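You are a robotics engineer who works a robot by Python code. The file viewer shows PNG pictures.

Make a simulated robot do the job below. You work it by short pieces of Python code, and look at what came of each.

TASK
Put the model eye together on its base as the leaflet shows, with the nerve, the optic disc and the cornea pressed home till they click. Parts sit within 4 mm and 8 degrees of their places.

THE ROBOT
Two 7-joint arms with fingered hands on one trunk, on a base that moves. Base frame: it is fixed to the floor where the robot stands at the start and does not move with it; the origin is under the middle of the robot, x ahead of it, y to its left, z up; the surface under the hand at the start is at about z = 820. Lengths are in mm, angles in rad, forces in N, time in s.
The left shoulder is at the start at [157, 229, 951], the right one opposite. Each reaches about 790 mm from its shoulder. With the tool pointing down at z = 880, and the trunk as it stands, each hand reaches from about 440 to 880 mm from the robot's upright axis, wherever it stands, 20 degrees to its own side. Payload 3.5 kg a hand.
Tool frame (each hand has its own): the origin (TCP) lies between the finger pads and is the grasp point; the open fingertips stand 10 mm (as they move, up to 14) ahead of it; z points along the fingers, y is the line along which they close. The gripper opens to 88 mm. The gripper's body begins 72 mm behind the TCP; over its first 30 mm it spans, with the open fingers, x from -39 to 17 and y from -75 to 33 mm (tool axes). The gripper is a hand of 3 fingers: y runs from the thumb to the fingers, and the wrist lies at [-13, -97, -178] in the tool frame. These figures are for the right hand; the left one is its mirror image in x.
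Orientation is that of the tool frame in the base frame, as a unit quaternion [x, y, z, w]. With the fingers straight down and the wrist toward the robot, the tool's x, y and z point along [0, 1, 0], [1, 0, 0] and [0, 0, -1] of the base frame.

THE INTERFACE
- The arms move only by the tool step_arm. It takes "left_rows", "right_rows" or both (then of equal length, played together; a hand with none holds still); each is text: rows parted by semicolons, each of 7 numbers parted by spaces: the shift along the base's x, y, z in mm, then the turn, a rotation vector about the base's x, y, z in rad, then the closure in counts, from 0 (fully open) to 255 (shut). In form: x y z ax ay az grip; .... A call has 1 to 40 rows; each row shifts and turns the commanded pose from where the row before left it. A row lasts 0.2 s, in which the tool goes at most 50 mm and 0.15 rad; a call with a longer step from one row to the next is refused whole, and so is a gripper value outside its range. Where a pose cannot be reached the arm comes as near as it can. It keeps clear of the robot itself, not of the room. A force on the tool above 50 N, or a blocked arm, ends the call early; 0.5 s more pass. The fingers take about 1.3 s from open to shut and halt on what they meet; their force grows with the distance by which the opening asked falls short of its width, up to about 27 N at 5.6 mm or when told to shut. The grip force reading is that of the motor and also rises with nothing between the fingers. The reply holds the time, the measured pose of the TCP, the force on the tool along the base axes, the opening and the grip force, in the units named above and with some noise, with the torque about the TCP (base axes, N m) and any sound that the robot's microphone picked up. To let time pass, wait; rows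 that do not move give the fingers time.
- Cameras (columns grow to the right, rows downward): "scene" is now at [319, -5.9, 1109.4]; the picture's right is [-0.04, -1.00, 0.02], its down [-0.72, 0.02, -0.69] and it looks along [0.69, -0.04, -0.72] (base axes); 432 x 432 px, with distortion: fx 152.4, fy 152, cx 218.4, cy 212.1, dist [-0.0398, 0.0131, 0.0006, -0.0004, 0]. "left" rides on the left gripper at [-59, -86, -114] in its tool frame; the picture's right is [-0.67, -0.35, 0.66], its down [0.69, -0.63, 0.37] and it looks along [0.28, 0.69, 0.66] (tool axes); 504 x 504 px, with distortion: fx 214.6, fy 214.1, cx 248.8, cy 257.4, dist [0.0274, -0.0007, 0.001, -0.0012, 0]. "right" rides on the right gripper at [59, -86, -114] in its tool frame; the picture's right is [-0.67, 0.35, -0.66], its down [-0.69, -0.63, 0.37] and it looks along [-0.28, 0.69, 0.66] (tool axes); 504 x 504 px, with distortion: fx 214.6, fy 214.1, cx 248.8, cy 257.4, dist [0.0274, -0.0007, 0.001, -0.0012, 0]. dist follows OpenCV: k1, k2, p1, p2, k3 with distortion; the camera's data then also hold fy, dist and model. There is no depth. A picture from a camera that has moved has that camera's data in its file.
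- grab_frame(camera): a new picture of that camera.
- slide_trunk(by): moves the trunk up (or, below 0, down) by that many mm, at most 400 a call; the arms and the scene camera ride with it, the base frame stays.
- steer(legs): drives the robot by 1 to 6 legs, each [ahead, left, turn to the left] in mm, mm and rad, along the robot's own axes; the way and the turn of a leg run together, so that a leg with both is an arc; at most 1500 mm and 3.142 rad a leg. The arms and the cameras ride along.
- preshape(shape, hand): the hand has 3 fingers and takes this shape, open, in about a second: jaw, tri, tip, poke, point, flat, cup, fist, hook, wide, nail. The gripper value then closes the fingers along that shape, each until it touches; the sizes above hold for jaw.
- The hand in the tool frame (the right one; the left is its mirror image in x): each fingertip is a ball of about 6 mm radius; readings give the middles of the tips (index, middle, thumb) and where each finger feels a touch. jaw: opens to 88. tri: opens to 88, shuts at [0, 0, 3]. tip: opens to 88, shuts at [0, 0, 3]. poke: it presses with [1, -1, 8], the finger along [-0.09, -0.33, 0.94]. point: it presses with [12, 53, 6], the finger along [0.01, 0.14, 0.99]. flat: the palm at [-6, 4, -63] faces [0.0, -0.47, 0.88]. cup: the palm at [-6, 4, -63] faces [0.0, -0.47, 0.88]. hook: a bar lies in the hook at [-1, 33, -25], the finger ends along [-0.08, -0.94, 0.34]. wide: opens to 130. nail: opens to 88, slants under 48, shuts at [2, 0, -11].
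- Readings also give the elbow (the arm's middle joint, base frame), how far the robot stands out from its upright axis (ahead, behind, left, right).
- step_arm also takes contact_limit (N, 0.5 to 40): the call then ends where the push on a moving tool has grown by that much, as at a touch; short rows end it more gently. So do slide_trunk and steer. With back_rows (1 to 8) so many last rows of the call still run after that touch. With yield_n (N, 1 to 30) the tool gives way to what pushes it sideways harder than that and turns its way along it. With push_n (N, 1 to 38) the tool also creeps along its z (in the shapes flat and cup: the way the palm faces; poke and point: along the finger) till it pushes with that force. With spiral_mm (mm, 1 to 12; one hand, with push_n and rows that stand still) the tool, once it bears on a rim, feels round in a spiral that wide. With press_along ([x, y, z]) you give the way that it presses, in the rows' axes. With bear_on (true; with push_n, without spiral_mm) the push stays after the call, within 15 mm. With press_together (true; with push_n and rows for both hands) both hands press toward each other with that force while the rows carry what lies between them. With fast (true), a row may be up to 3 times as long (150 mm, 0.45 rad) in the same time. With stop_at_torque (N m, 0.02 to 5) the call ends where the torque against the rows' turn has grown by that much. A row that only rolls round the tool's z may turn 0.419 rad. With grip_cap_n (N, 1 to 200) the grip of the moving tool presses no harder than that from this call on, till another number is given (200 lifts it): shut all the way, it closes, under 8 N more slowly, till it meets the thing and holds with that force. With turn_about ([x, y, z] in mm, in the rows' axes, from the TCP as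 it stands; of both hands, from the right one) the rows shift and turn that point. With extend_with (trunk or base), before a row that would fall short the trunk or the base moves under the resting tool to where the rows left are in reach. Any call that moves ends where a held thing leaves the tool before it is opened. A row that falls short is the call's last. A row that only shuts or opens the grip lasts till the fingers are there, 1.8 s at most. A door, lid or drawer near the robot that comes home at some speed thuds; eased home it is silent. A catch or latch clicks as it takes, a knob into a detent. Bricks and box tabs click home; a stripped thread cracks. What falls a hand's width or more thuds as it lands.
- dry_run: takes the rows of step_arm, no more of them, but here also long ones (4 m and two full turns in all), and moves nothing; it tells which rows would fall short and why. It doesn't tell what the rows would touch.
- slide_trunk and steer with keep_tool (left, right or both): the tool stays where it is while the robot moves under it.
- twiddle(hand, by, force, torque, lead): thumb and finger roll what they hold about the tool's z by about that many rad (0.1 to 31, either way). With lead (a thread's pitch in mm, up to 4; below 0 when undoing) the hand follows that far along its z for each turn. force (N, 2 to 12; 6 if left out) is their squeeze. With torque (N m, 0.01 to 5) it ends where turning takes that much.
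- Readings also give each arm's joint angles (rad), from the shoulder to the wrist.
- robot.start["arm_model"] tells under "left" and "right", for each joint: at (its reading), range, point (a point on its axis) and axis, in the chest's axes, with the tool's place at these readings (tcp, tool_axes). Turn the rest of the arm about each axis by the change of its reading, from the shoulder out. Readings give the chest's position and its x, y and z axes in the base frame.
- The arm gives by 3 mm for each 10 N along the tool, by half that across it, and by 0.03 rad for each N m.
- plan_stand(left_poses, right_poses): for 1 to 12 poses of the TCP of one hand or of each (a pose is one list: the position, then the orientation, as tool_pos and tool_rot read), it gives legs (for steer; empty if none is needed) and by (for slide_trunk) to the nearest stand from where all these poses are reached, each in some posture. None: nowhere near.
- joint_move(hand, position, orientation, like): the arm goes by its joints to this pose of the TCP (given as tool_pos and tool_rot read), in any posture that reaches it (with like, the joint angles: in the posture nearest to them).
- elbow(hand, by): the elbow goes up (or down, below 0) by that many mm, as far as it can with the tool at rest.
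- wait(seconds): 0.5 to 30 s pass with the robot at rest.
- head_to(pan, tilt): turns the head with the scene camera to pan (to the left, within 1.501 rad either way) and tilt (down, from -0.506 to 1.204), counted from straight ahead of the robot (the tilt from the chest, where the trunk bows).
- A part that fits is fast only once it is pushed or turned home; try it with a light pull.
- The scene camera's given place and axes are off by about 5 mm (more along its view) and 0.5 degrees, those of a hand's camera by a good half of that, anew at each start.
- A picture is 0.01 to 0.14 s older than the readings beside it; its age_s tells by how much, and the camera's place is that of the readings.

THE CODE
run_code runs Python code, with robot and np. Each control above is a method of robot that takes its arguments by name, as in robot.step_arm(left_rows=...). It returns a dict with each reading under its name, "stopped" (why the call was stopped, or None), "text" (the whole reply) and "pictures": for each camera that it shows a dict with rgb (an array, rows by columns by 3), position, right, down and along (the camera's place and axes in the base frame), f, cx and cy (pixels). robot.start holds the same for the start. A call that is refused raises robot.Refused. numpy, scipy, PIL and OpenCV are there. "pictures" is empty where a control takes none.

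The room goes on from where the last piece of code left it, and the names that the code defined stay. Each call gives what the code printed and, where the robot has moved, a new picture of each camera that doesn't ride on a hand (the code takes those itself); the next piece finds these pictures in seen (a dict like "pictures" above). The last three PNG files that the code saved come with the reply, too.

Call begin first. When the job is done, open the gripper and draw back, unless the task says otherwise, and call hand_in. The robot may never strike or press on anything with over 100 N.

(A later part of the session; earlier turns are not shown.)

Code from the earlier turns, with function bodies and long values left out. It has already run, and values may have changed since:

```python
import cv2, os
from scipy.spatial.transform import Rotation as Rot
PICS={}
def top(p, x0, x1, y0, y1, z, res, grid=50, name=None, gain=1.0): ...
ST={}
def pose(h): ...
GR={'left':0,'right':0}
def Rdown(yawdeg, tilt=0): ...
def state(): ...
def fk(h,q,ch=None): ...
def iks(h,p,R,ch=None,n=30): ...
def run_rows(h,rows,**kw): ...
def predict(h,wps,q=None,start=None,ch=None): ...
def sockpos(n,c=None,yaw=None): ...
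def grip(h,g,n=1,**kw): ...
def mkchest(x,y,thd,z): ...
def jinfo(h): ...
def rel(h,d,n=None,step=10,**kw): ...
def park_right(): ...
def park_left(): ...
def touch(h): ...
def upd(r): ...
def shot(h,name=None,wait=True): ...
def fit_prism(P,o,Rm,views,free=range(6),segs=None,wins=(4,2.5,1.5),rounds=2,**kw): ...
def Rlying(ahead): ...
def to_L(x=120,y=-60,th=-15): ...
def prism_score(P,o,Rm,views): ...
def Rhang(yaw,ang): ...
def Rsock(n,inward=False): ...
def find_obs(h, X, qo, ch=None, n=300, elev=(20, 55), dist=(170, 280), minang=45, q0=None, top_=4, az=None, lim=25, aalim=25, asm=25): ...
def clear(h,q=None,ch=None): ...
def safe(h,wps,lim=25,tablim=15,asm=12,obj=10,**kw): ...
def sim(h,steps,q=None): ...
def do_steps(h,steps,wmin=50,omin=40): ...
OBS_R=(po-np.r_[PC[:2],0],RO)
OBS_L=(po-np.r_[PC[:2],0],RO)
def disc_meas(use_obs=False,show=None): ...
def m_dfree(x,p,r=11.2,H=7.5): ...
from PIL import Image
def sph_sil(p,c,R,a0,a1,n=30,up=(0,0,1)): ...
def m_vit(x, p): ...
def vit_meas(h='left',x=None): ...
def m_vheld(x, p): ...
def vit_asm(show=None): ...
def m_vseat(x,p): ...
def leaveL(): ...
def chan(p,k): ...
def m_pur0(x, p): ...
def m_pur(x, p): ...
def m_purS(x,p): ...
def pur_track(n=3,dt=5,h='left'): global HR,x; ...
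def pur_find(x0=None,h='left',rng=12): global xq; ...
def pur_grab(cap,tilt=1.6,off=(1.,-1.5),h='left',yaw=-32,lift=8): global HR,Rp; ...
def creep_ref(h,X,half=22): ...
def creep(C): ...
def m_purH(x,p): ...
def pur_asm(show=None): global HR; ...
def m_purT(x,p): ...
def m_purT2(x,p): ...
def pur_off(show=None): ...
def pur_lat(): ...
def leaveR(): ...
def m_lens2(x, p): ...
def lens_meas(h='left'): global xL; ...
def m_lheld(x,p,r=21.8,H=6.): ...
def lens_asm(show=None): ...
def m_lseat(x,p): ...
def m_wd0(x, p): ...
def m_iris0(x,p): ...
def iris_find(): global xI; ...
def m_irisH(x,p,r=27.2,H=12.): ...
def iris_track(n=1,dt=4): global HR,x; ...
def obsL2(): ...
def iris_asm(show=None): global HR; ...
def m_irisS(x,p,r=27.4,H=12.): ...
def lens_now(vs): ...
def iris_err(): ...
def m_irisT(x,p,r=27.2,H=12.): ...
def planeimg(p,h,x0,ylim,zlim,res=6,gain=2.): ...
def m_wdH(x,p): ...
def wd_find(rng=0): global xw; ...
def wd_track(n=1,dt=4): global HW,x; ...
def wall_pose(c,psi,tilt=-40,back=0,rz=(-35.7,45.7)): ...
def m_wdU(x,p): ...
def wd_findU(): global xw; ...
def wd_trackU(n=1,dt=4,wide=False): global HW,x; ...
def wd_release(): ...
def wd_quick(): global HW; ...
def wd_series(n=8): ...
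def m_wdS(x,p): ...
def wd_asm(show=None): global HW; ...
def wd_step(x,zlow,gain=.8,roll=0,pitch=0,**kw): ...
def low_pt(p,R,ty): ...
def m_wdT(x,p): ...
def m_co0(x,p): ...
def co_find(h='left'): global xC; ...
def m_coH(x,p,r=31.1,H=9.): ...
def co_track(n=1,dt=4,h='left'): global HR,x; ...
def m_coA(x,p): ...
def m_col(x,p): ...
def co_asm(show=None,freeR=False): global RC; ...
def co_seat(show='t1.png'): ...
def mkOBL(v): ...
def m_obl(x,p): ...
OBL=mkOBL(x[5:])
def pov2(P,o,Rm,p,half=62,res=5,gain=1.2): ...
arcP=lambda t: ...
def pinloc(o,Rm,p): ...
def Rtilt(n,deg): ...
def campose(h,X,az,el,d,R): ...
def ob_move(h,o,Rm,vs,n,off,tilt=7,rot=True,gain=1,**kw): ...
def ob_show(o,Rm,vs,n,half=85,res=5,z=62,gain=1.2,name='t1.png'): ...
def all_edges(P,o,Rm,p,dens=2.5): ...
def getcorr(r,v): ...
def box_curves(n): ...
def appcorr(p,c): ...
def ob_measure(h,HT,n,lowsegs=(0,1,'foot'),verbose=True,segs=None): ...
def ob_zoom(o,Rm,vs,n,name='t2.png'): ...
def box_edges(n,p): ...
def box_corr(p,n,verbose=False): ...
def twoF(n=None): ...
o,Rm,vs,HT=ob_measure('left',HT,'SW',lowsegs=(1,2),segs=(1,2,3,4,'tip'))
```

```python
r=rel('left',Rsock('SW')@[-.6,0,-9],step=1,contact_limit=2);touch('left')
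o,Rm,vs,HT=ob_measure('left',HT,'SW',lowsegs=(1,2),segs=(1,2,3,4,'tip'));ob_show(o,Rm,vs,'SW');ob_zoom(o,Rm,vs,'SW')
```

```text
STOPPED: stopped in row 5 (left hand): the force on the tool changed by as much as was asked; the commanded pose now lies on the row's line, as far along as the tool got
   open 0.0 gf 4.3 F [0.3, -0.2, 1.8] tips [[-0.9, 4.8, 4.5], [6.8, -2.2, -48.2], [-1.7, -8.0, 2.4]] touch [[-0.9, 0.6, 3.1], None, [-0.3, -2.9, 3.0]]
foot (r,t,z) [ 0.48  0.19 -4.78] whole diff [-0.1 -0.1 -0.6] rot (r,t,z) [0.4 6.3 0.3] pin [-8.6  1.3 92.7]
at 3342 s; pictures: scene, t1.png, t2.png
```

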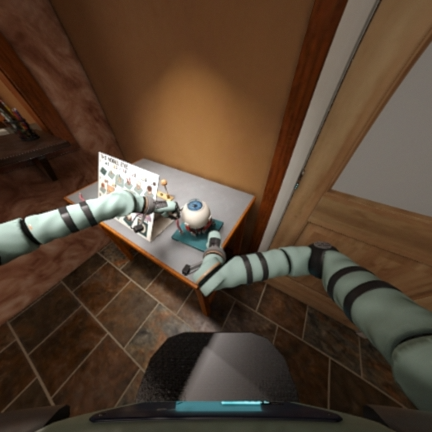

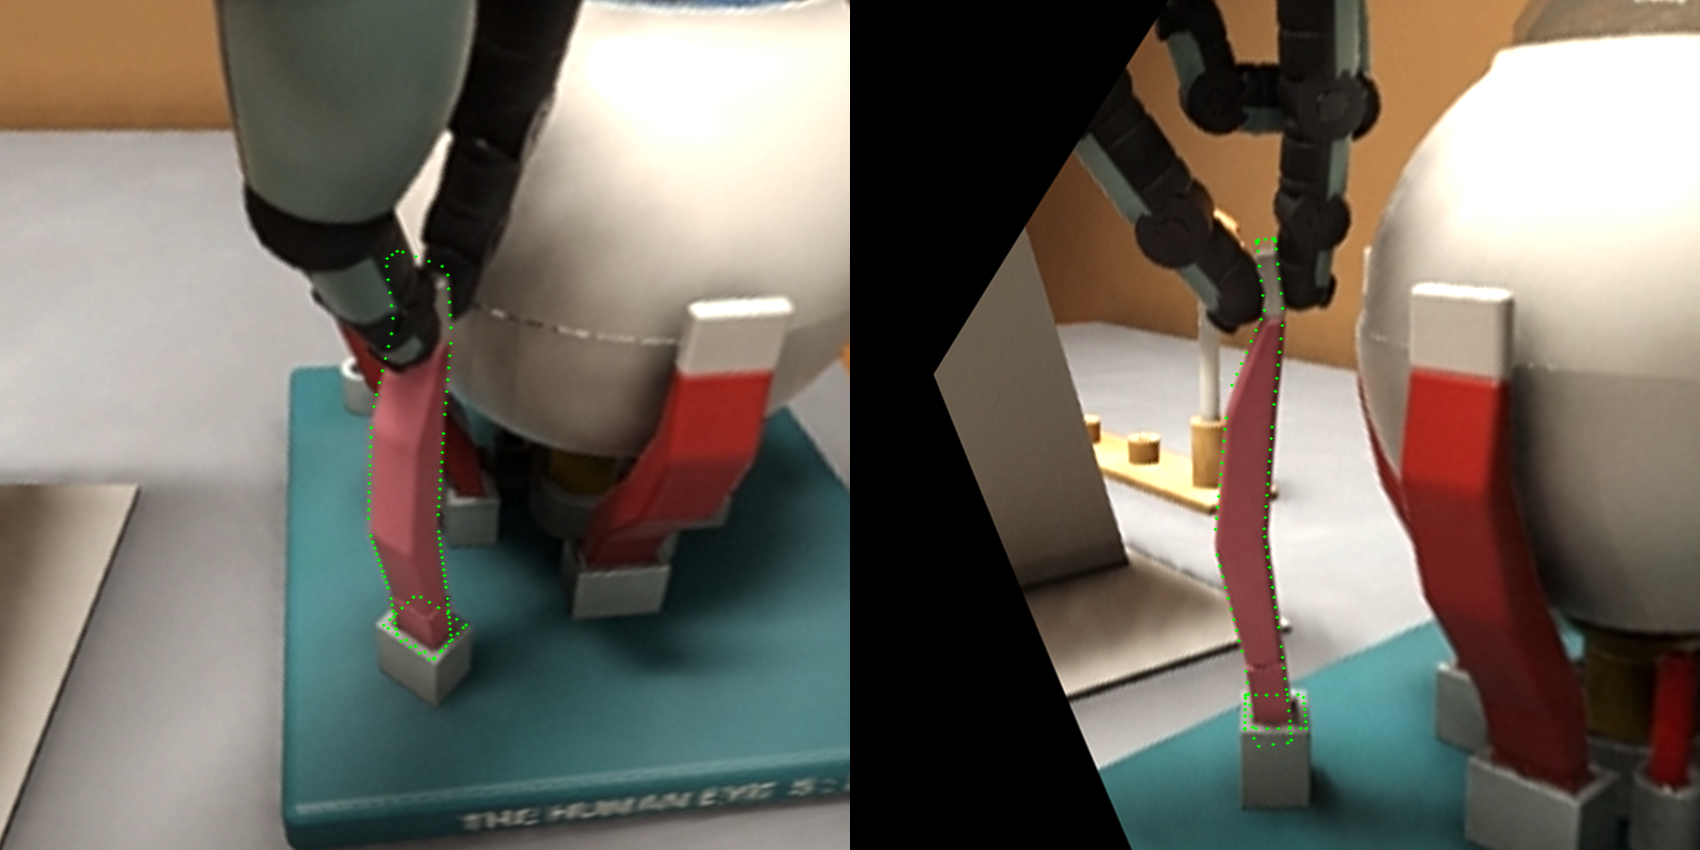

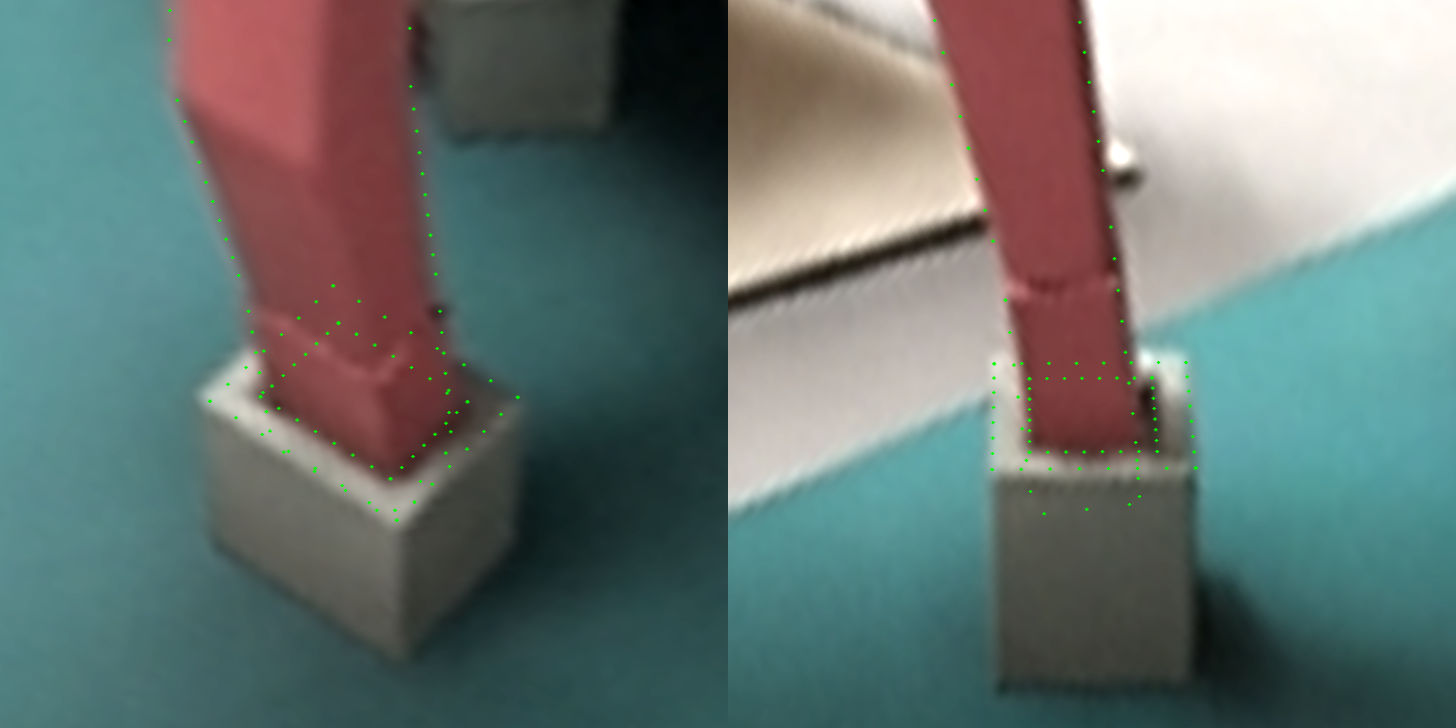

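```python
r=rel('left',Rsock('SW')@[-2.2,0,0.5],step=1,contact_limit=2);touch('left')
r=rel('left',Rsock('SW')@[-.3,0,-5],step=1,contact_limit=2);touch('left')
o,Rm,vs,HT=ob_measure('left',HT,'SW',lowsegs=(1,2),segs=(1,2,3,4,'tip'));ob_show(o,Rm,vs,'SW');ob_zoom(o,Rm,vs,'SW')
```

```text
open 0.0 gf 5.7 F [0.2, 0.6, -0.4] tips [[-0.9, 4.8, 4.5], [6.8, -2.2, -48.2], [-0.3, -7.7, 2.5]] touch [[-0.3, 0.5, 3.0], None, [-1.0, -2.9, 3.2]]
STOPPED: stopped in row 6 (left hand): the force on the tool changed by as much as was asked; the commanded pose now lies on the row's line, as far along as the tool got
   open 0.0 gf 5.2 F [0.0, -0.2, 1.5] tips [[-0.9, 4.8, 4.5], [6.8, -2.2, -48.2], [-1.5, -7.3, 2.1]] touch [[-0.9, 2.4, 3.2], None, [-1.3, -3.0, 3.1]]
foot (r,t,z) [ 0.27 -0.03 -6.92] whole diff [-0.  -0.  -0.3] rot (r,t,z) [0.4 4.5 0.2] pin [-9.2  1.6 95.5]
at 3345 s; pictures: scene, t1.png, t2.png
```

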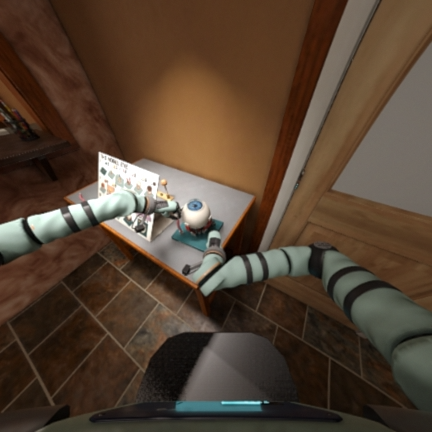

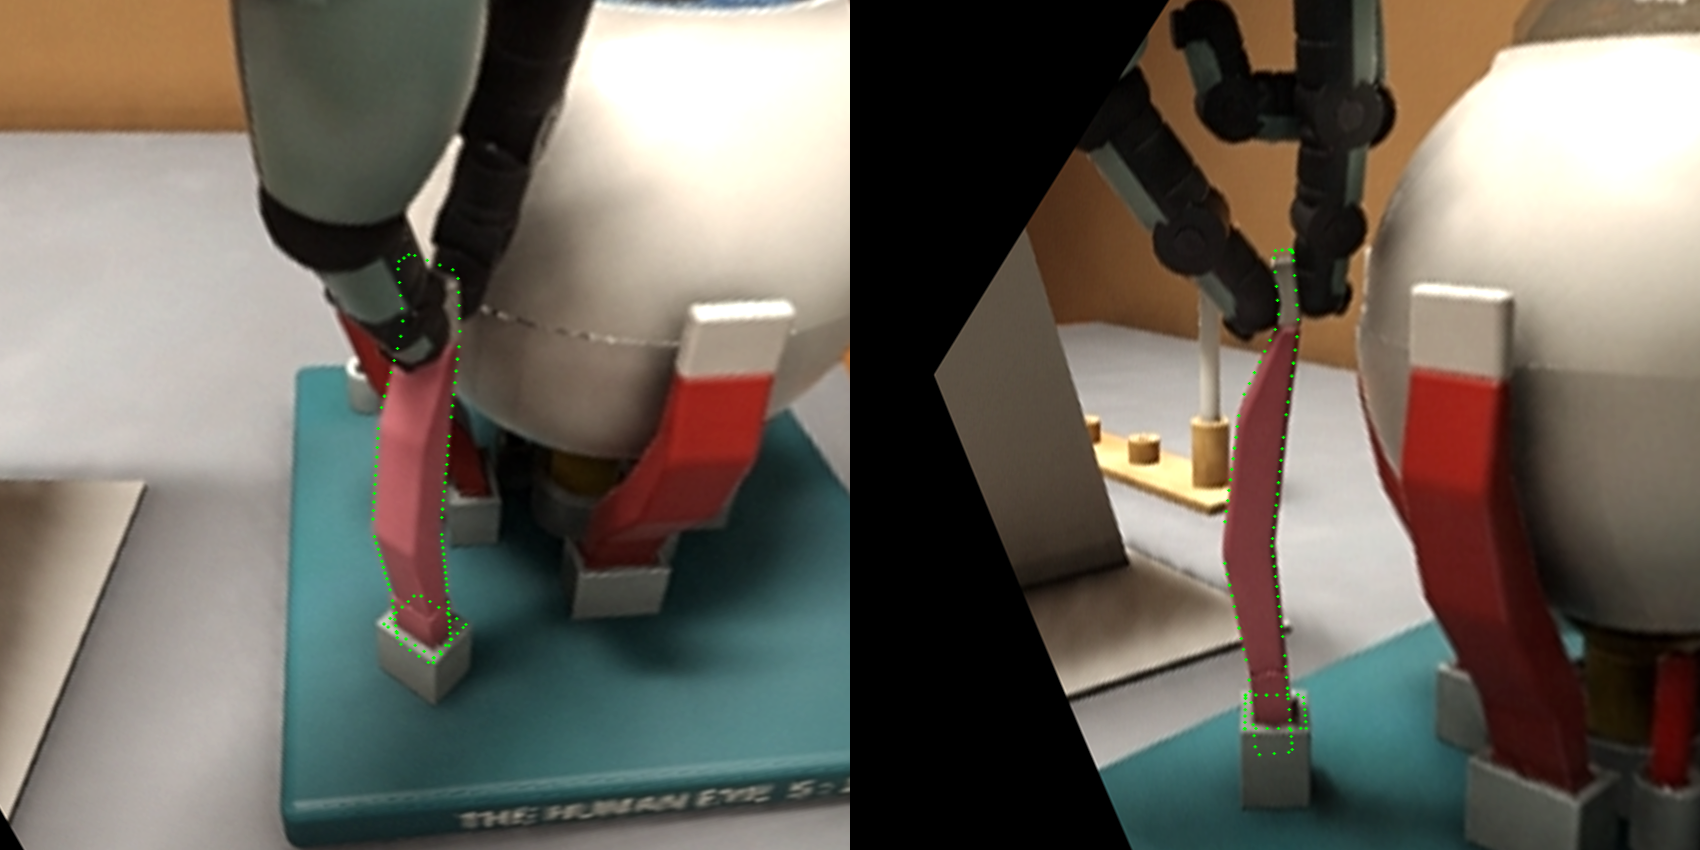

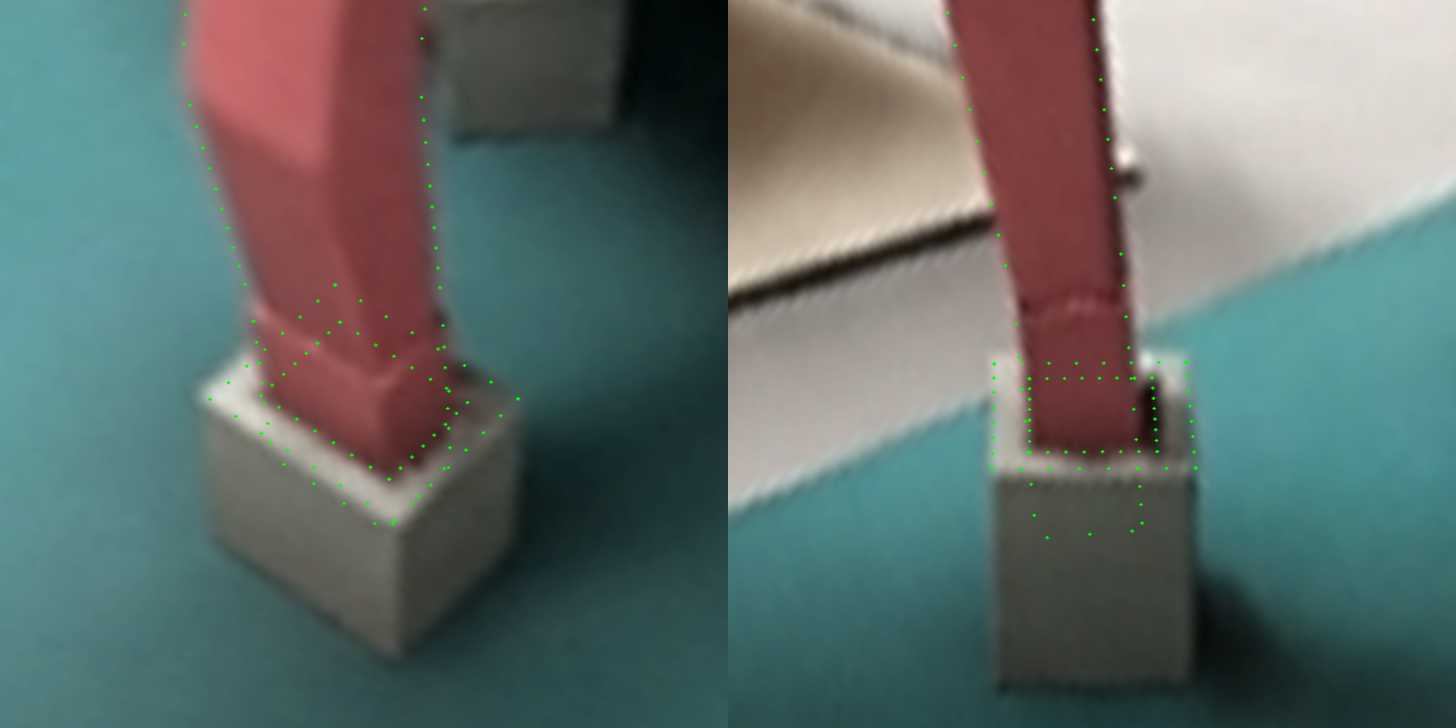

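```python
ro=Rsock('SW')[:,0]
rows=[list(ro*1.0+[0,0,.3])+[0,0,0,g] for g in (255,255,246,238)]+[[0,0,0,0,0,0,238]]*2
GR['left']=238;r=run_rows('left',rows);state();touch('left')
o,Rm,vs,HT=ob_measure('left',HT,'SW',lowsegs=(1,2),segs=(1,2,3,4,'tip'));ob_show(o,Rm,vs,'SW')
```

```text
open 4.4 gf 0.0 F [0.9, -0.8, 0.8] tips [[-1.6, 9.3, 3.2], [6.8, -2.2, -48.2], [-0.9, -8.6, 2.5]] touch [[-0.1, 4.8, 3.0], None, None]
foot (r,t,z) [ 0.    0.07 -7.01] whole diff [-0.1 -0.1 -0.8] rot (r,t,z) [0.4 5.4 0.2] pin [-7.5  0.7 96.6]
at 3347 s; pictures: scene, t1.png
```

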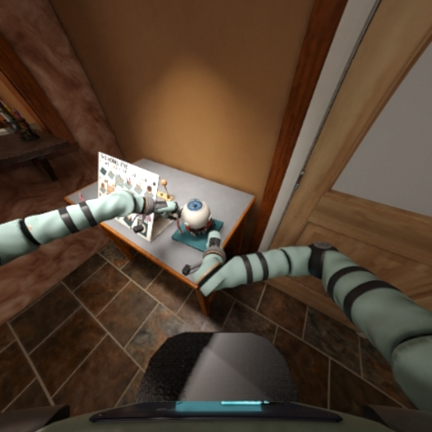

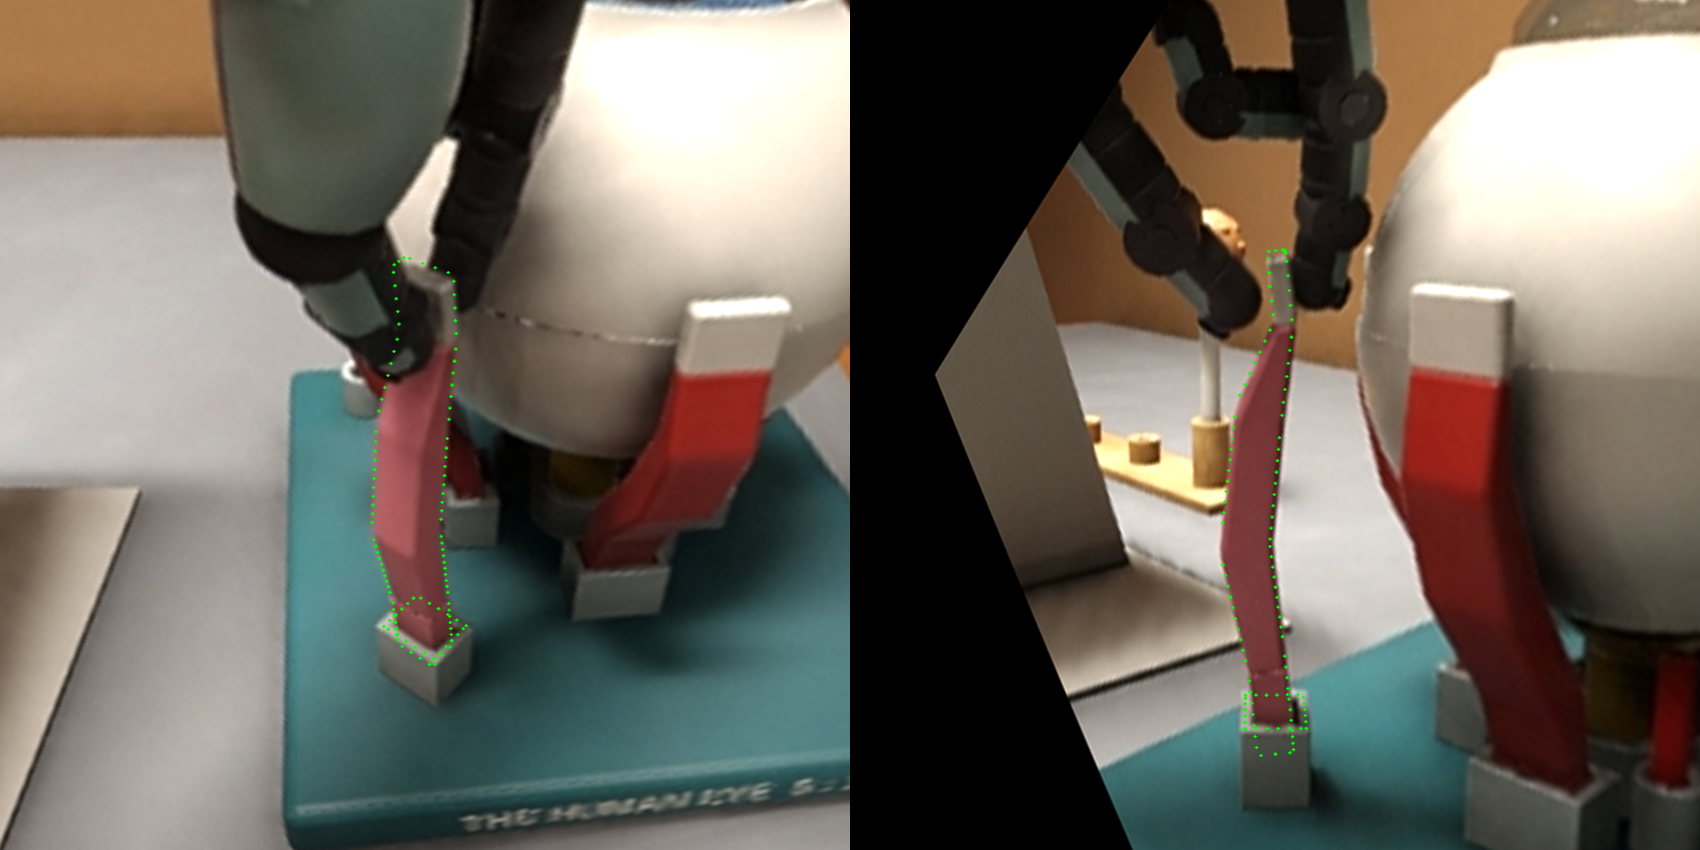

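```python
r=rel('left',[0,0,20],step=2,contact_limit=2.5);state();touch('left')
def ob_static(o,Rm,n,free=(0,1,2,3,4)):
    vs=twoF();best=None
    for dz in (0,-4,-8,-11):
        for dt in (0,-3,3):
            R_=Rm@Rot.from_euler('y',dt,degrees=True).as_matrix()
            o_,R_=fit_prism(OBL,o+[0,0,dz],R_,vs,free=list(free),segs=(1,2,3,4,'tip'),wins=(4,2.5,1.5),rounds=2,verbose=False,prior=lambda x:x[:2]*.3)
            sc=prism_score(OBL,o_,R_,vs)
            if best is None or sc>best[0]: best=(sc,o_,R_)
    sc,o,Rm=best;Rs=Rsock(n);print('foot (r,t,z)',(Rs.T@(o-sockpos(n))).round(1),'rot',np.degrees(Rot.from_matrix(Rs.T@Rm).as_rotvec()).round(1),'score',round(sc,1));return o,Rm,vs
o,Rm,vs=ob_static(o,Rm,'SW');ob_show(o,Rm,vs,'SW')
```

```text
open 8.2 gf 0.0 F [0.2, 0.2, -1.0] tips [[-1.8, 8.9, 3.1], [6.7, -2.4, -40.0], [0.2, -10.0, 1.7]] touch None
foot (r,t,z) [  0.5   0.  -17.6] rot [ 0.  -0.6  0.2] score 26.9
at 3351 s; pictures: scene, t1.png
```

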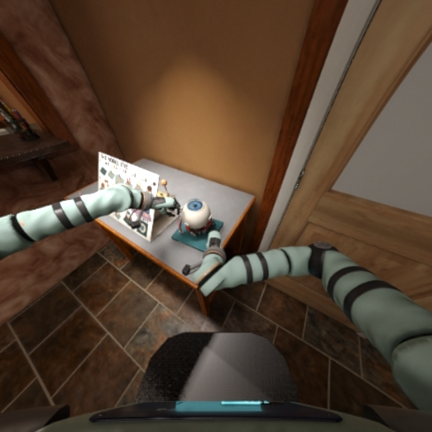

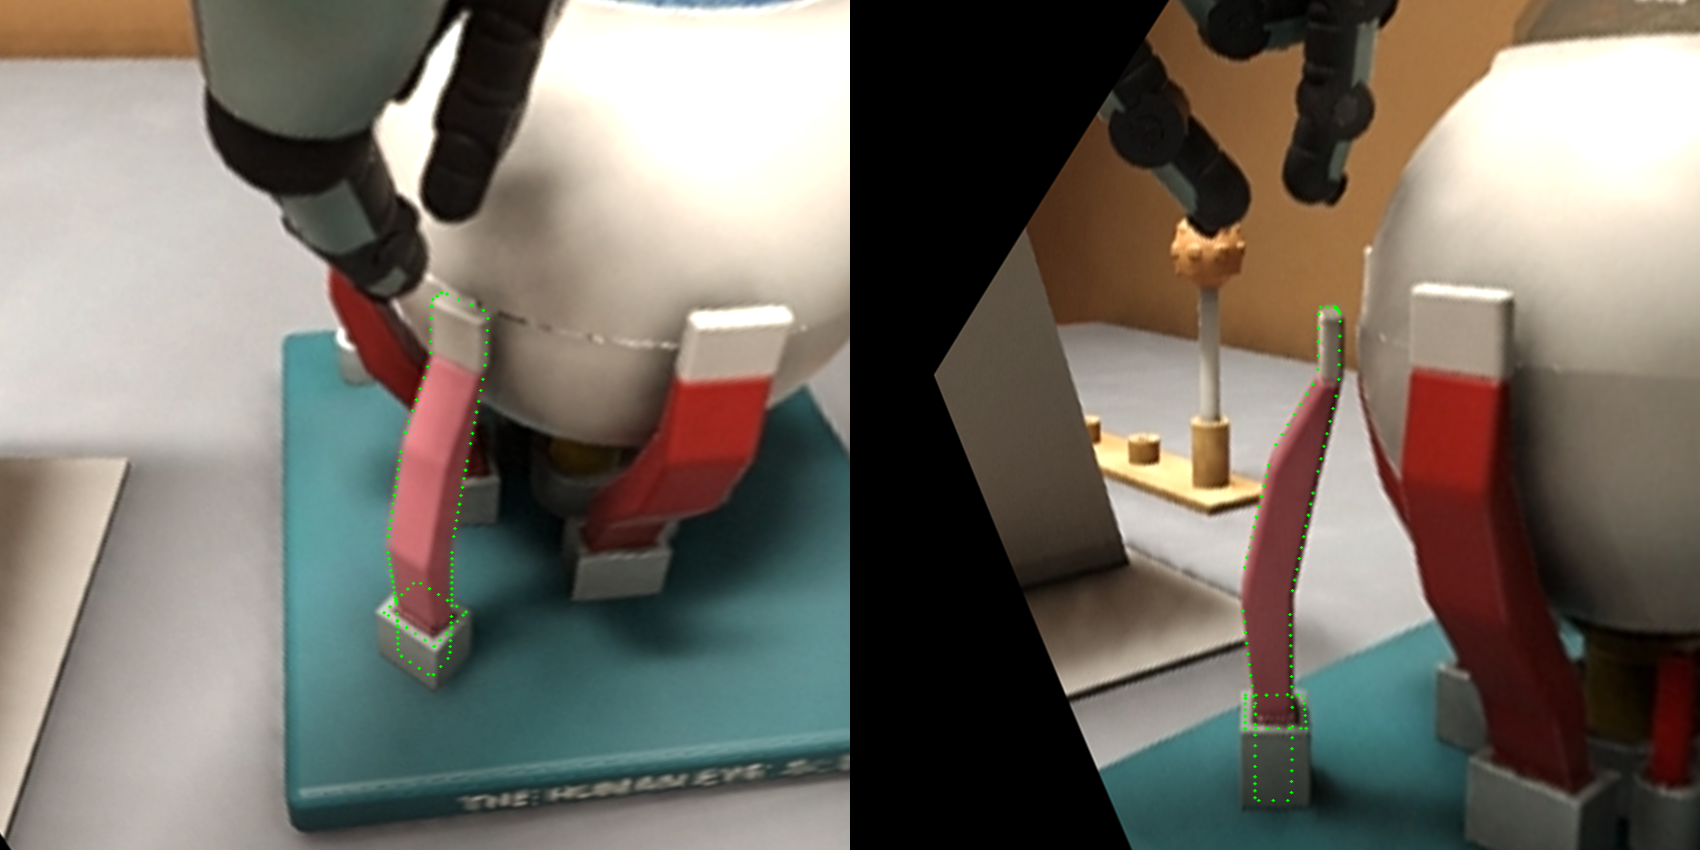

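```python
oSW,RSW=o.copy(),Rm.copy()
p,R=pose('left')
safe('left',[(p+Rsock('SW')@[25,0,45],R),([500,-450,1090],Rdown(-10,10))],asm=-30,step=12);jinfo('left')
safe('right',[(pose('right')[0]+[10,-40,60],pose('right')[1]),([640,-720,1120],Rdown(60,20))]);jinfo('right')
print(OBS_L,OBS_R)
```

```text
left pos [499.1, -452.4, 1091.2] q [1.339, 1.447, -1.087, 2.032, 1.878, -0.862, 0.326] elb [89.0, -384.5, 1246.7] {'leaf': 124, 'wall': 429, 'tab': 288, 'counter': 723, 'asm': 79, 'obj': 328}
right pos [641.3, -717.9, 1121.7] q [1.175, 1.117, -0.719, 2.442, 1.333, -1.667, 1.634] elb [715.2, -1095.2, 1180.8] {'leaf': 342, 'wall': 166, 'tab': 302, 'counter': 1116, 'asm': 175, 'obj': 510}
(array([-148.708,   76.707, 1004.606]), Rotation.from_matrix(array([[ 0.102,  0.734,  0.671],
                            [ 0.992, -0.123, -0.016],
                            [ 0.071,  0.667, -0.741]]))) (array([  18.048, -176.176,  936.279]), Rotation.from_matrix(array([[-0.734,  0.498,  0.461],
                            [ 0.569,  0.822,  0.019],
                            [-0.369,  0.277, -0.887]])))
at 3356 s; pictures: scene
```

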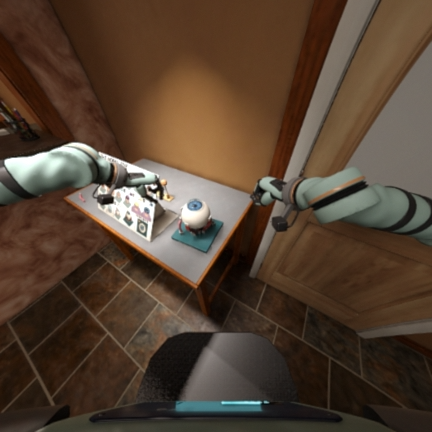

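```python
park_right();park_left()
pN=sockpos('NE')+Rsock('NE')@[1,0,99];RN=Rdown(148.3,13)
for st in [(285,-865,50,1190),(290,-877,38,1190),(330,-920,55,1190),(385,-925,65,1190),(330,-920,55,1120),(385,-925,65,1120)]:
    ch=mkchest(*st);out=iks('right',pN,RN,ch,16);out=[s for s in out if s[1][5]<.2]
    for m,q,el in out[:3]: print(st,round(m,2),np.round(q,2),np.round(el),clear('right',q,ch))
w,qw=predict('right',[([740,-640,1130],Rdown(90,15)),(pN+[35,-20,60],RN),(pN,RN)],q=ST['right_joint angles'],start=(lambda f:(f[0],Rot.from_matrix(f[1])))(fk('right',ST['right_joint angles'],mkchest(285,-865,50,1190))),ch=mkchest(285,-865,50,1190));print(w,qw)
out=find_obs('left',sockpos('NE')+[0,0,40],qw,ch=mkchest(285,-865,50,1190),n=300,top_=6,elev=(10,35),dist=(170,280),az=(238,14),minang=35)
```

```text
(285, -865, 50, 1190) 0.37 [ 1.19  0.77 -1.    1.27  2.49 -1.37 -0.84] [ 773. -863. 1120.] {'leaf': 163, 'wall': 81, 'tab': 150, 'counter': 931, 'asm': -22, 'obj': 290}
(285, -865, 50, 1190) 0.32 [ 1.23  0.79 -1.08  1.27  2.54 -1.33 -0.88] [ 776. -862. 1131.] {'leaf': 163, 'wall': 79, 'tab': 150, 'counter': 931, 'asm': -22, 'obj': 290}
(285, -865, 50, 1190) 0.09 [ 1.79  0.78 -2.12  1.27 -2.78 -1.03 -1.57] [ 757. -817. 1259.] {'leaf': 163, 'wall': 92, 'tab': 150, 'counter': 931, 'asm': -22, 'obj': 290}
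(290, -877, 38, 1190) 0.57 [ 1.22  0.17 -0.44  0.79  2.1  -1.89 -0.73] [ 684. -835. 1082.] {'leaf': 163, 'wall': 105, 'tab': 150, 'counter': 931, 'asm': -22, 'obj': 290}
(290, -877, 38, 1190) 0.3 [ 1.38  0.36 -1.05  0.81  2.56 -1.55 -0.94] [ 715. -849. 1129.] {'leaf': 163, 'wall': 100, 'tab': 150, 'counter': 931, 'asm': -22, 'obj': 290}
(290, -877, 38, 1190) 0.17 [ 1.26 -0.23  0.62  0.8   1.36 -2.45 -0.64] [ 609. -782. 1075.] {'leaf': 163, 'wall': 105, 'tab': 150, 'counter': 931, 'asm': -22, 'obj': 290}
(330, -920, 55, 1190) 0.75 [ 1.    0.52 -0.53  1.26  2.11 -1.64 -0.54] [ 774. -858. 1052.] {'leaf': 163, 'wall': 84, 'tab': 150, 'counter': 931, 'asm': -22, 'obj': 290}
(330, -920, 55, 1190) 0.68 [ 1.04  0.59 -0.65  1.26  2.18 -1.54 -0.59] [ 787. -861. 1068.] {'leaf': 163, 'wall': 75, 'tab': 150, 'counter': 931, 'asm': -22, 'obj': 290}
(330, -920, 55, 1190) 0.6 [ 1.1   0.66 -0.79  1.26  2.26 -1.42 -0.66] [ 798. -864. 1088.] {'leaf': 163, 'wall': 66, 'tab': 150, 'counter': 931, 'asm': -22, 'obj': 290}
(385, -925, 65, 1190) 0.91 [ 0.76  0.58 -0.34  1.6   1.96 -1.66 -0.29] [ 825. -847. 1009.] {'leaf': 163, 'wall': 51, 'tab': 131, 'counter': 931, 'asm': -22, 'obj': 290}
(385, -925, 65, 1190) 0.9 [ 0.77  0.61 -0.37  1.61  1.97 -1.62 -0.31] [ 830. -848. 1014.] {'leaf': 163, 'wall': 48, 'tab': 135, 'counter': 931, 'asm': -22, 'obj': 290}
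(385, -925, 65, 1190) 0.68 [ 1.03  0.94 -0.91  1.62  2.19 -1.1  -0.55] [ 886. -854. 1108.] {'leaf': 163, 'wall': -4, 'tab': 150, 'counter': 931, 'asm': -22, 'obj': 290}
(330, -920, 55, 1120) 0.19 [ 2.11  0.85 -2.24  1.46 -2.68 -0.91 -1.53] [ 794. -825. 1254.] {'leaf': 163, 'wall': 71, 'tab': 150, 'counter': 931, 'asm': -22, 'obj': 290}
(330, -920, 55, 1120) 0.16 [ 1.6   0.96 -1.39  1.47  2.71 -1.06 -0.84] [ 842. -861. 1145.] {'leaf': 163, 'wall': 34, 'tab': 150, 'counter': 931, 'asm': -22, 'obj': 290}
(330, -920, 55, 1120) 0.1 [ 2.22  0.74 -2.47  1.45 -2.35 -0.98 -1.71] [ 766. -807. 1276.] {'leaf': 163, 'wall': 91, 'tab': 150, 'counter': 931, 'asm': -22, 'obj': 290}
(385, -925, 65, 1120) 0.75 [ 0.86  0.43 -0.06  1.76  2.05 -2.11  0.09] [ 802. -799.  925.] {'leaf': 163, 'wall': 69, 'tab': 46, 'counter': 931, 'asm': -22, 'obj': 290}
(385, -925, 65, 1120) 0.29 [ 1.62  1.21 -1.48  1.79  2.57 -0.78 -0.75] [ 910. -839. 1170.] {'leaf': 163, 'wall': -27, 'tab': 150, 'counter': 931, 'asm': -22, 'obj': 290}
(385, -925, 65, 1120) 0.23 [ 1.68  1.21 -1.57  1.79  2.63 -0.75 -0.81] [ 907. -837. 1181.] {'leaf': 163, 'wall': -25, 'tab': 150, 'counter': 931, 'asm': -22, 'obj': 290}
{'leaf': 163, 'wall': 57, 'tab': 150, 'counter': 931, 'asm': -22, 'obj': 290, 'err': 0.0} [ 1.031  0.627 -0.638  1.257  2.282 -1.64  -0.648]
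129 [ 489. -544.  938.] {'yaw': 54, 'tilt': 17, 'lean': 29, 'uv': array([328.,  76.]), 'd': 258, 'el': 19, 'az': -135, 'ang': 66, 'aa': 102, 'leaf': 149, 'wall': 397, 'tab': 123, 'counter': 930, 'asm': 26, 'obj': 342}
118 [ 594. -595. 1000.] {'yaw': 42, 'tilt': 57, 'lean': 26, 'uv': array([402., 302.]), 'd': 263, 'el': 16, 'az': -115, 'ang': 56, 'aa': 58, 'leaf': 219, 'wall': 322, 'tab': 99, 'counter': 901, 'asm': 31, 'obj': 389}
118 [ 494. -571.  970.] {'yaw': 59, 'tilt': 20, 'lean': 29, 'uv': array([362., 101.]), 'd': 275, 'el': 24, 'az': -128, 'ang': 58, 'aa': 111, 'leaf': 176, 'wall': 381, 'tab': 152, 'counter': 951, 'asm': 34, 'obj': 366}
117 [ 625. -604. 1015.] {'yaw': 3, 'tilt': 51, 'lean': 17, 'uv': array([332., 392.]), 'd': 279, 'el': 23, 'az': -135, 'ang': 63, 'aa': 53, 'leaf': 226, 'wall': 277, 'tab': 74, 'counter': 841, 'asm': 51, 'obj': 410}
116 [ 580. -554. 1019.] {'yaw': 75, 'tilt': 56, 'lean': -22, 'uv': array([417., 363.]), 'd': 261, 'el': 28, 'az': -125, 'ang': 54, 'aa': 68, 'leaf': 178, 'wall': 359, 'tab': 73, 'counter': 873, 'asm': 35, 'obj': 352}
115 [ 489. -573.  949.] {'yaw': 73, 'tilt': 12, 'lean': 18, 'uv': array([373.,  71.]), 'd': 259, 'el': 28, 'az': -128, 'ang': 55, 'aa': 117, 'leaf': 171, 'wall': 365, 'tab': 141, 'counter': 948, 'asm': 43, 'obj': 367}
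at 3360 s; pictures: scene
```

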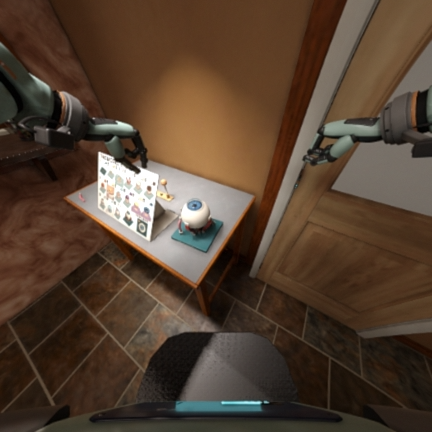

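```python
to_L(50,-200,-10);upd(robot.head_to(pan=.8,tilt=.7));jinfo('left');jinfo('right')
grip('left',205)
print(predict('left',[([360,200,1150],Rdown(0,5)),([350,235,930],Rdown(10,0))]))
safe('left',[([360,200,1150],Rdown(0,5)),([350,235,930],Rdown(10,0))]);jinfo('left')
a=shot('left');PICS['p2']=a
Image.fromarray(np.hstack([top(a,280,480,150,350,826,3.5,grid=25,gain=1.3),cv2.resize(a['rgb'],(700,700))])).save('t1.png')
```

```text
base [-5.3, -228.5, -0.169] stopped None out [466.0, 263.0, 551.0, 577.0]
base [51.9, -197.4, -0.168] stopped None out [469.0, 252.0, 553.0, 576.0]
left pos [503.2, -104.8, 1232.4] q [1.789, 1.538, -1.07, 2.182, 2.016, -1.299, 1.04] elb [316.5, 247.1, 1318.6] {'leaf': 146, 'wall': 414, 'tab': 331, 'counter': 244, 'asm': 352, 'obj': 311}
right pos [436.7, -471.0, 1239.1] q [1.152, 1.485, -0.347, 2.14, 2.11, -1.398, 0.764] elb [145.0, -729.8, 1248.2] {'leaf': 219, 'wall': 501, 'tab': 320, 'counter': 770, 'asm': 242, 'obj': 433}
({'leaf': 119, 'wall': 421, 'tab': 123, 'counter': 103, 'asm': 383, 'obj': 313, 'err': 0.182}, array([ 1.478,  2.496, -2.234,  2.456,  0.628, -0.551,  1.372]))
left pos [351.9, 233.5, 932.0] q [-0.86, 0.848, 0.731, 2.442, 1.244, -1.274, 0.85] elb [-31.3, 277.8, 1094.0] {'leaf': 161, 'wall': 505, 'tab': 124, 'counter': 35, 'asm': 618, 'obj': 475}
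at 3377 s; pictures: scene, t1.png
```

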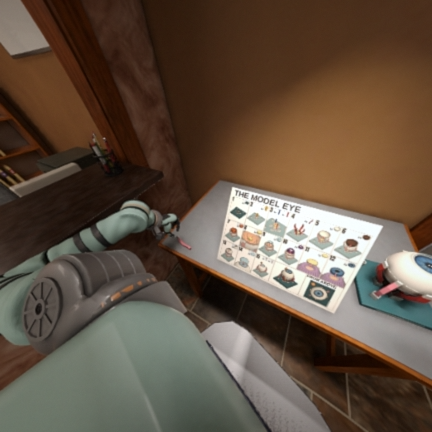

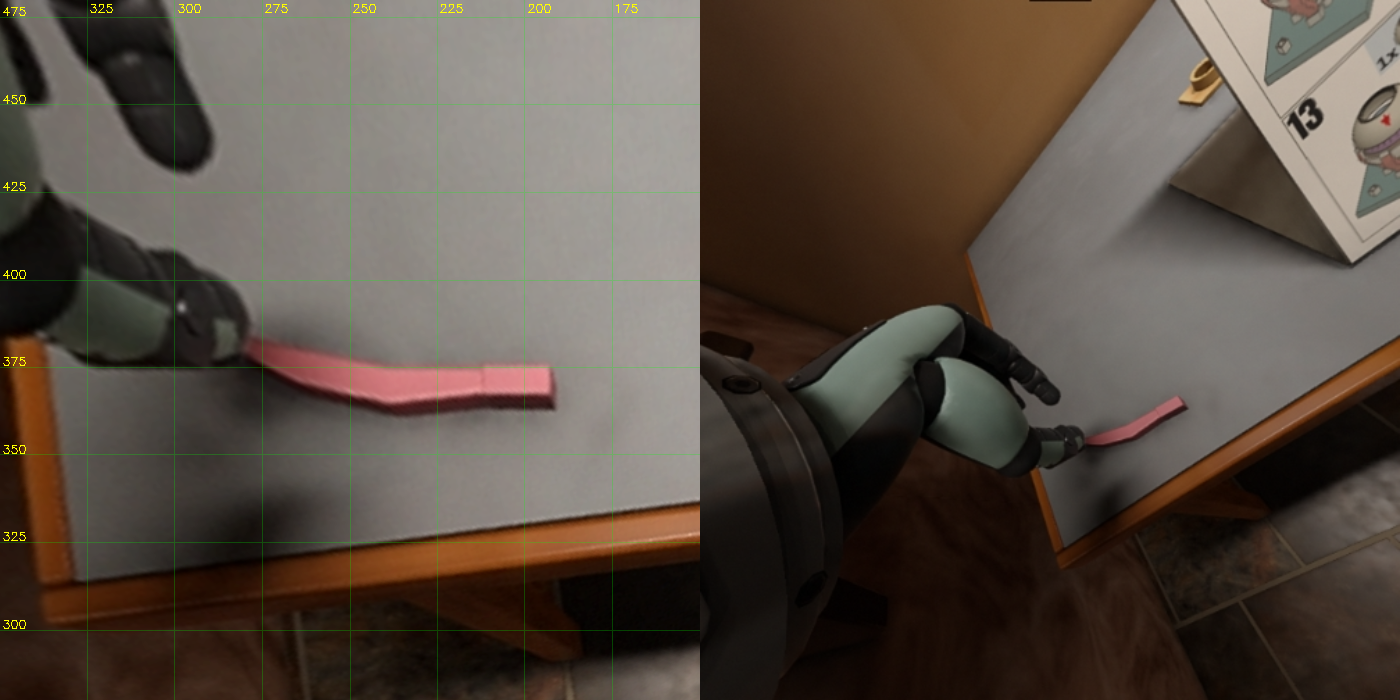

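```python
o2p,Rm2=fit_prism(OBL,np.array([370.5,192,825.6]),Rlying(90),[a],free=[0,1,5],segs=(0,1,2,'foot'),wins=(6,4,2));print(o2p,Rm2[:,2])
Image.fromarray(pov2(OBL,o2p,Rm2,a,res=6)).save('t1.png')
sim('left',[('b',30,-280,-10),('b',10,-340,0),('h',[370,238,831],Rdown(0))])
print()
ch=mkchest(228,-900,38,1190)
for hd in (60,90,120,150):
    for ln in (0,30,60):
        out=[s for s in iks('right',np.array([480,-560,880.]),Rhang(hd,ln),ch,10) if s[1][5]<.2]
        print(hd,ln,(round(out[0][0],2),np.round(out[0][1],2),clear('right',out[0][1],ch)) if out else None)
```

```text
fit [0.26 0.09 0.   0.   0.   0.12] n 67 med 0.27 sd [0.19 0.22 0.31]
[369.542 192.542 825.6  ] [0.017 1.    0.   ]
b [  30. -280.  -10. 1189.] [352. 234. 932.] {'leaf': 159, 'wall': 502, 'tab': 125, 'asm': 578, 'obj': 473} err 0.0 [-0.84  0.92  0.82  2.15  1.43 -1.17  0.56] elb [ -33.  211. 1102.]
b [  10. -340.    0. 1189.] [352. 234. 932.] {'leaf': 159, 'wall': 502, 'tab': 125, 'asm': 580, 'obj': 473} err 0.0 [-0.49  1.2   0.54  1.85  1.52 -1.13  0.44] elb [ -30.  184. 1107.]
h [  10. -340.    0. 1189.] [370. 238. 831.] {'leaf': 144, 'wall': 484, 'tab': 24, 'asm': 588, 'obj': 461} err 0.0 [-0.27  1.06  0.28  1.58  1.53 -0.98 -0.01] elb [   1.  168. 1050.]

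60 0 (np.float64(0.61), array([ 1.1 ,  0.21, -1.21,  1.73,  0.96, -1.79,  1.78]), {'leaf': 158, 'wall': 272, 'tab': 73, 'counter': 946, 'asm': 41, 'obj': 358})
60 30 (np.float64(0.29), array([ 1.03, -0.11, -1.18,  1.46,  0.88, -2.35,  1.7 ]), {'leaf': 152, 'wall': 356, 'tab': 68, 'counter': 936, 'asm': 41, 'obj': 358})
60 60 (np.float64(0.05), array([ 1.07, -0.35, -1.33,  1.03,  0.79, -2.56,  1.64]), {'leaf': 145, 'wall': 422, 'tab': 55, 'counter': 924, 'asm': 41, 'obj': 358})
90 0 (np.float64(0.78), array([ 1.3 ,  0.39, -1.39,  1.74,  1.06, -1.17,  1.19]), {'leaf': 149, 'wall': 226, 'tab': 73, 'counter': 940, 'asm': 57, 'obj': 364})
90 30 (np.float64(0.59), array([ 1.4 ,  0.19, -1.55,  1.74,  0.93, -1.7 ,  1.45]), {'leaf': 149, 'wall': 267, 'tab': 68, 'counter': 938, 'asm': 63, 'obj': 364})
90 60 (np.float64(0.31), array([ 1.56, -0.09, -1.86,  1.56,  1.06, -2.11,  1.71]), {'leaf': 149, 'wall': 337, 'tab': 55, 'counter': 939, 'asm': 63, 'obj': 364})
120 0 (np.float64(0.72), array([ 1.07,  0.32, -1.07,  1.59,  1.42, -1.24,  0.22]), {'leaf': 156, 'wall': 249, 'tab': 73, 'counter': 942, 'asm': 48, 'obj': 380})
120 30 (np.float64(0.21), array([ 0.39, -0.19, -0.65,  1.81,  0.54, -1.59, -0.33]), {'leaf': 156, 'wall': 428, 'tab': 33, 'counter': 945, 'asm': 89, 'obj': 384})
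120 60 (np.float64(0.65), array([ 1.12,  0.27, -1.59,  1.86,  0.22, -1.52,  0.8 ]), {'leaf': 156, 'wall': 261, 'tab': 55, 'counter': 945, 'asm': 89, 'obj': 384})
150 0 (np.float64(0.68), array([ 1.43,  0.34, -1.46,  1.33,  2.18, -1.  , -0.64]), {'leaf': 176, 'wall': 234, 'tab': 73, 'counter': 953, 'asm': 15, 'obj': 372})
150 30 (np.float64(0.76), array([ 1.47,  0.49, -1.65,  1.76,  1.06, -0.5 , -0.08]), {'leaf': 176, 'wall': 207, 'tab': 68, 'counter': 960, 'asm': 66, 'obj': 409})
150 60 (np.float64(0.62), array([ 0.7 ,  0.4 , -1.11,  1.89,  0.45, -0.72, -0.57]), {'leaf': 176, 'wall': 279, 'tab': 55, 'counter': 960, 'asm': 66, 'obj': 409})
at 3377 s; pictures: t1.png
```

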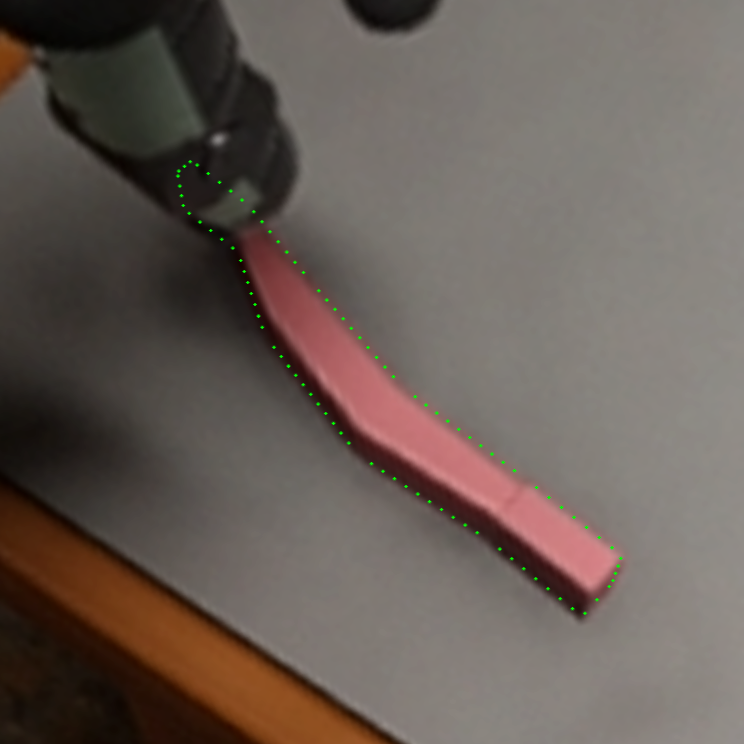

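```python
do_steps('left',[('b',30,-280,-10),('b',10,-340,0)],wmin=25)
GB=np.array([.5,0,52.]);X=o2p+Rm2@GB;Rp=Rdown(-11)
safe('left',[([X[0]-5,X[1]+35,885],Rp)],step=12);jinfo('left')
a=shot('left');o2p,Rm2=fit_prism(OBL,o2p,Rm2,[a],free=[0,1,5],wins=(6,4,2));print(o2p,Rm2[:,2])
Image.fromarray(pov2(OBL,o2p,Rm2,a,res=6)).save('t1.png')
```

```text
base [27.7, -282.3, -0.175] stopped None out [453.0, 252.0, 597.0, 576.0]
b [352.6, 236.5, 931.7] [-0.843, 0.927, 0.806, 2.135, 1.431, -1.152, 0.552] elb [-31.5, 211.0, 1106.0] {'leaf': 163, 'wall': 504, 'tab': 123, 'counter': 89, 'asm': 583, 'obj': 478} other 250
base [9.9, -336.9, -0.005] stopped None out [453.0, 247.0, 620.0, 576.0]
b [355.2, 234.2, 930.4] [-0.506, 1.215, 0.541, 1.85, 1.524, -1.101, 0.442] elb [-26.4, 187.9, 1110.3] {'leaf': 159, 'wall': 500, 'tab': 124, 'counter': 108, 'asm': 592, 'obj': 473} other 244
left pos [364.3, 279.8, 883.4] q [-0.26, 1.157, 0.41, 1.435, 1.906, -1.196, -0.332] elb [16.4, 185.3, 1078.1] {'leaf': 181, 'wall': 488, 'tab': 77, 'counter': 44, 'asm': 588, 'obj': 494}
fit [-0.02 -0.07  0.    0.    0.   -0.03] n 99 med 0.24 sd [0.13 0.19 0.15]
[369.218 193.097 825.6  ] [0.018 1.    0.   ]
at 3387 s; pictures: scene, t1.png
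```

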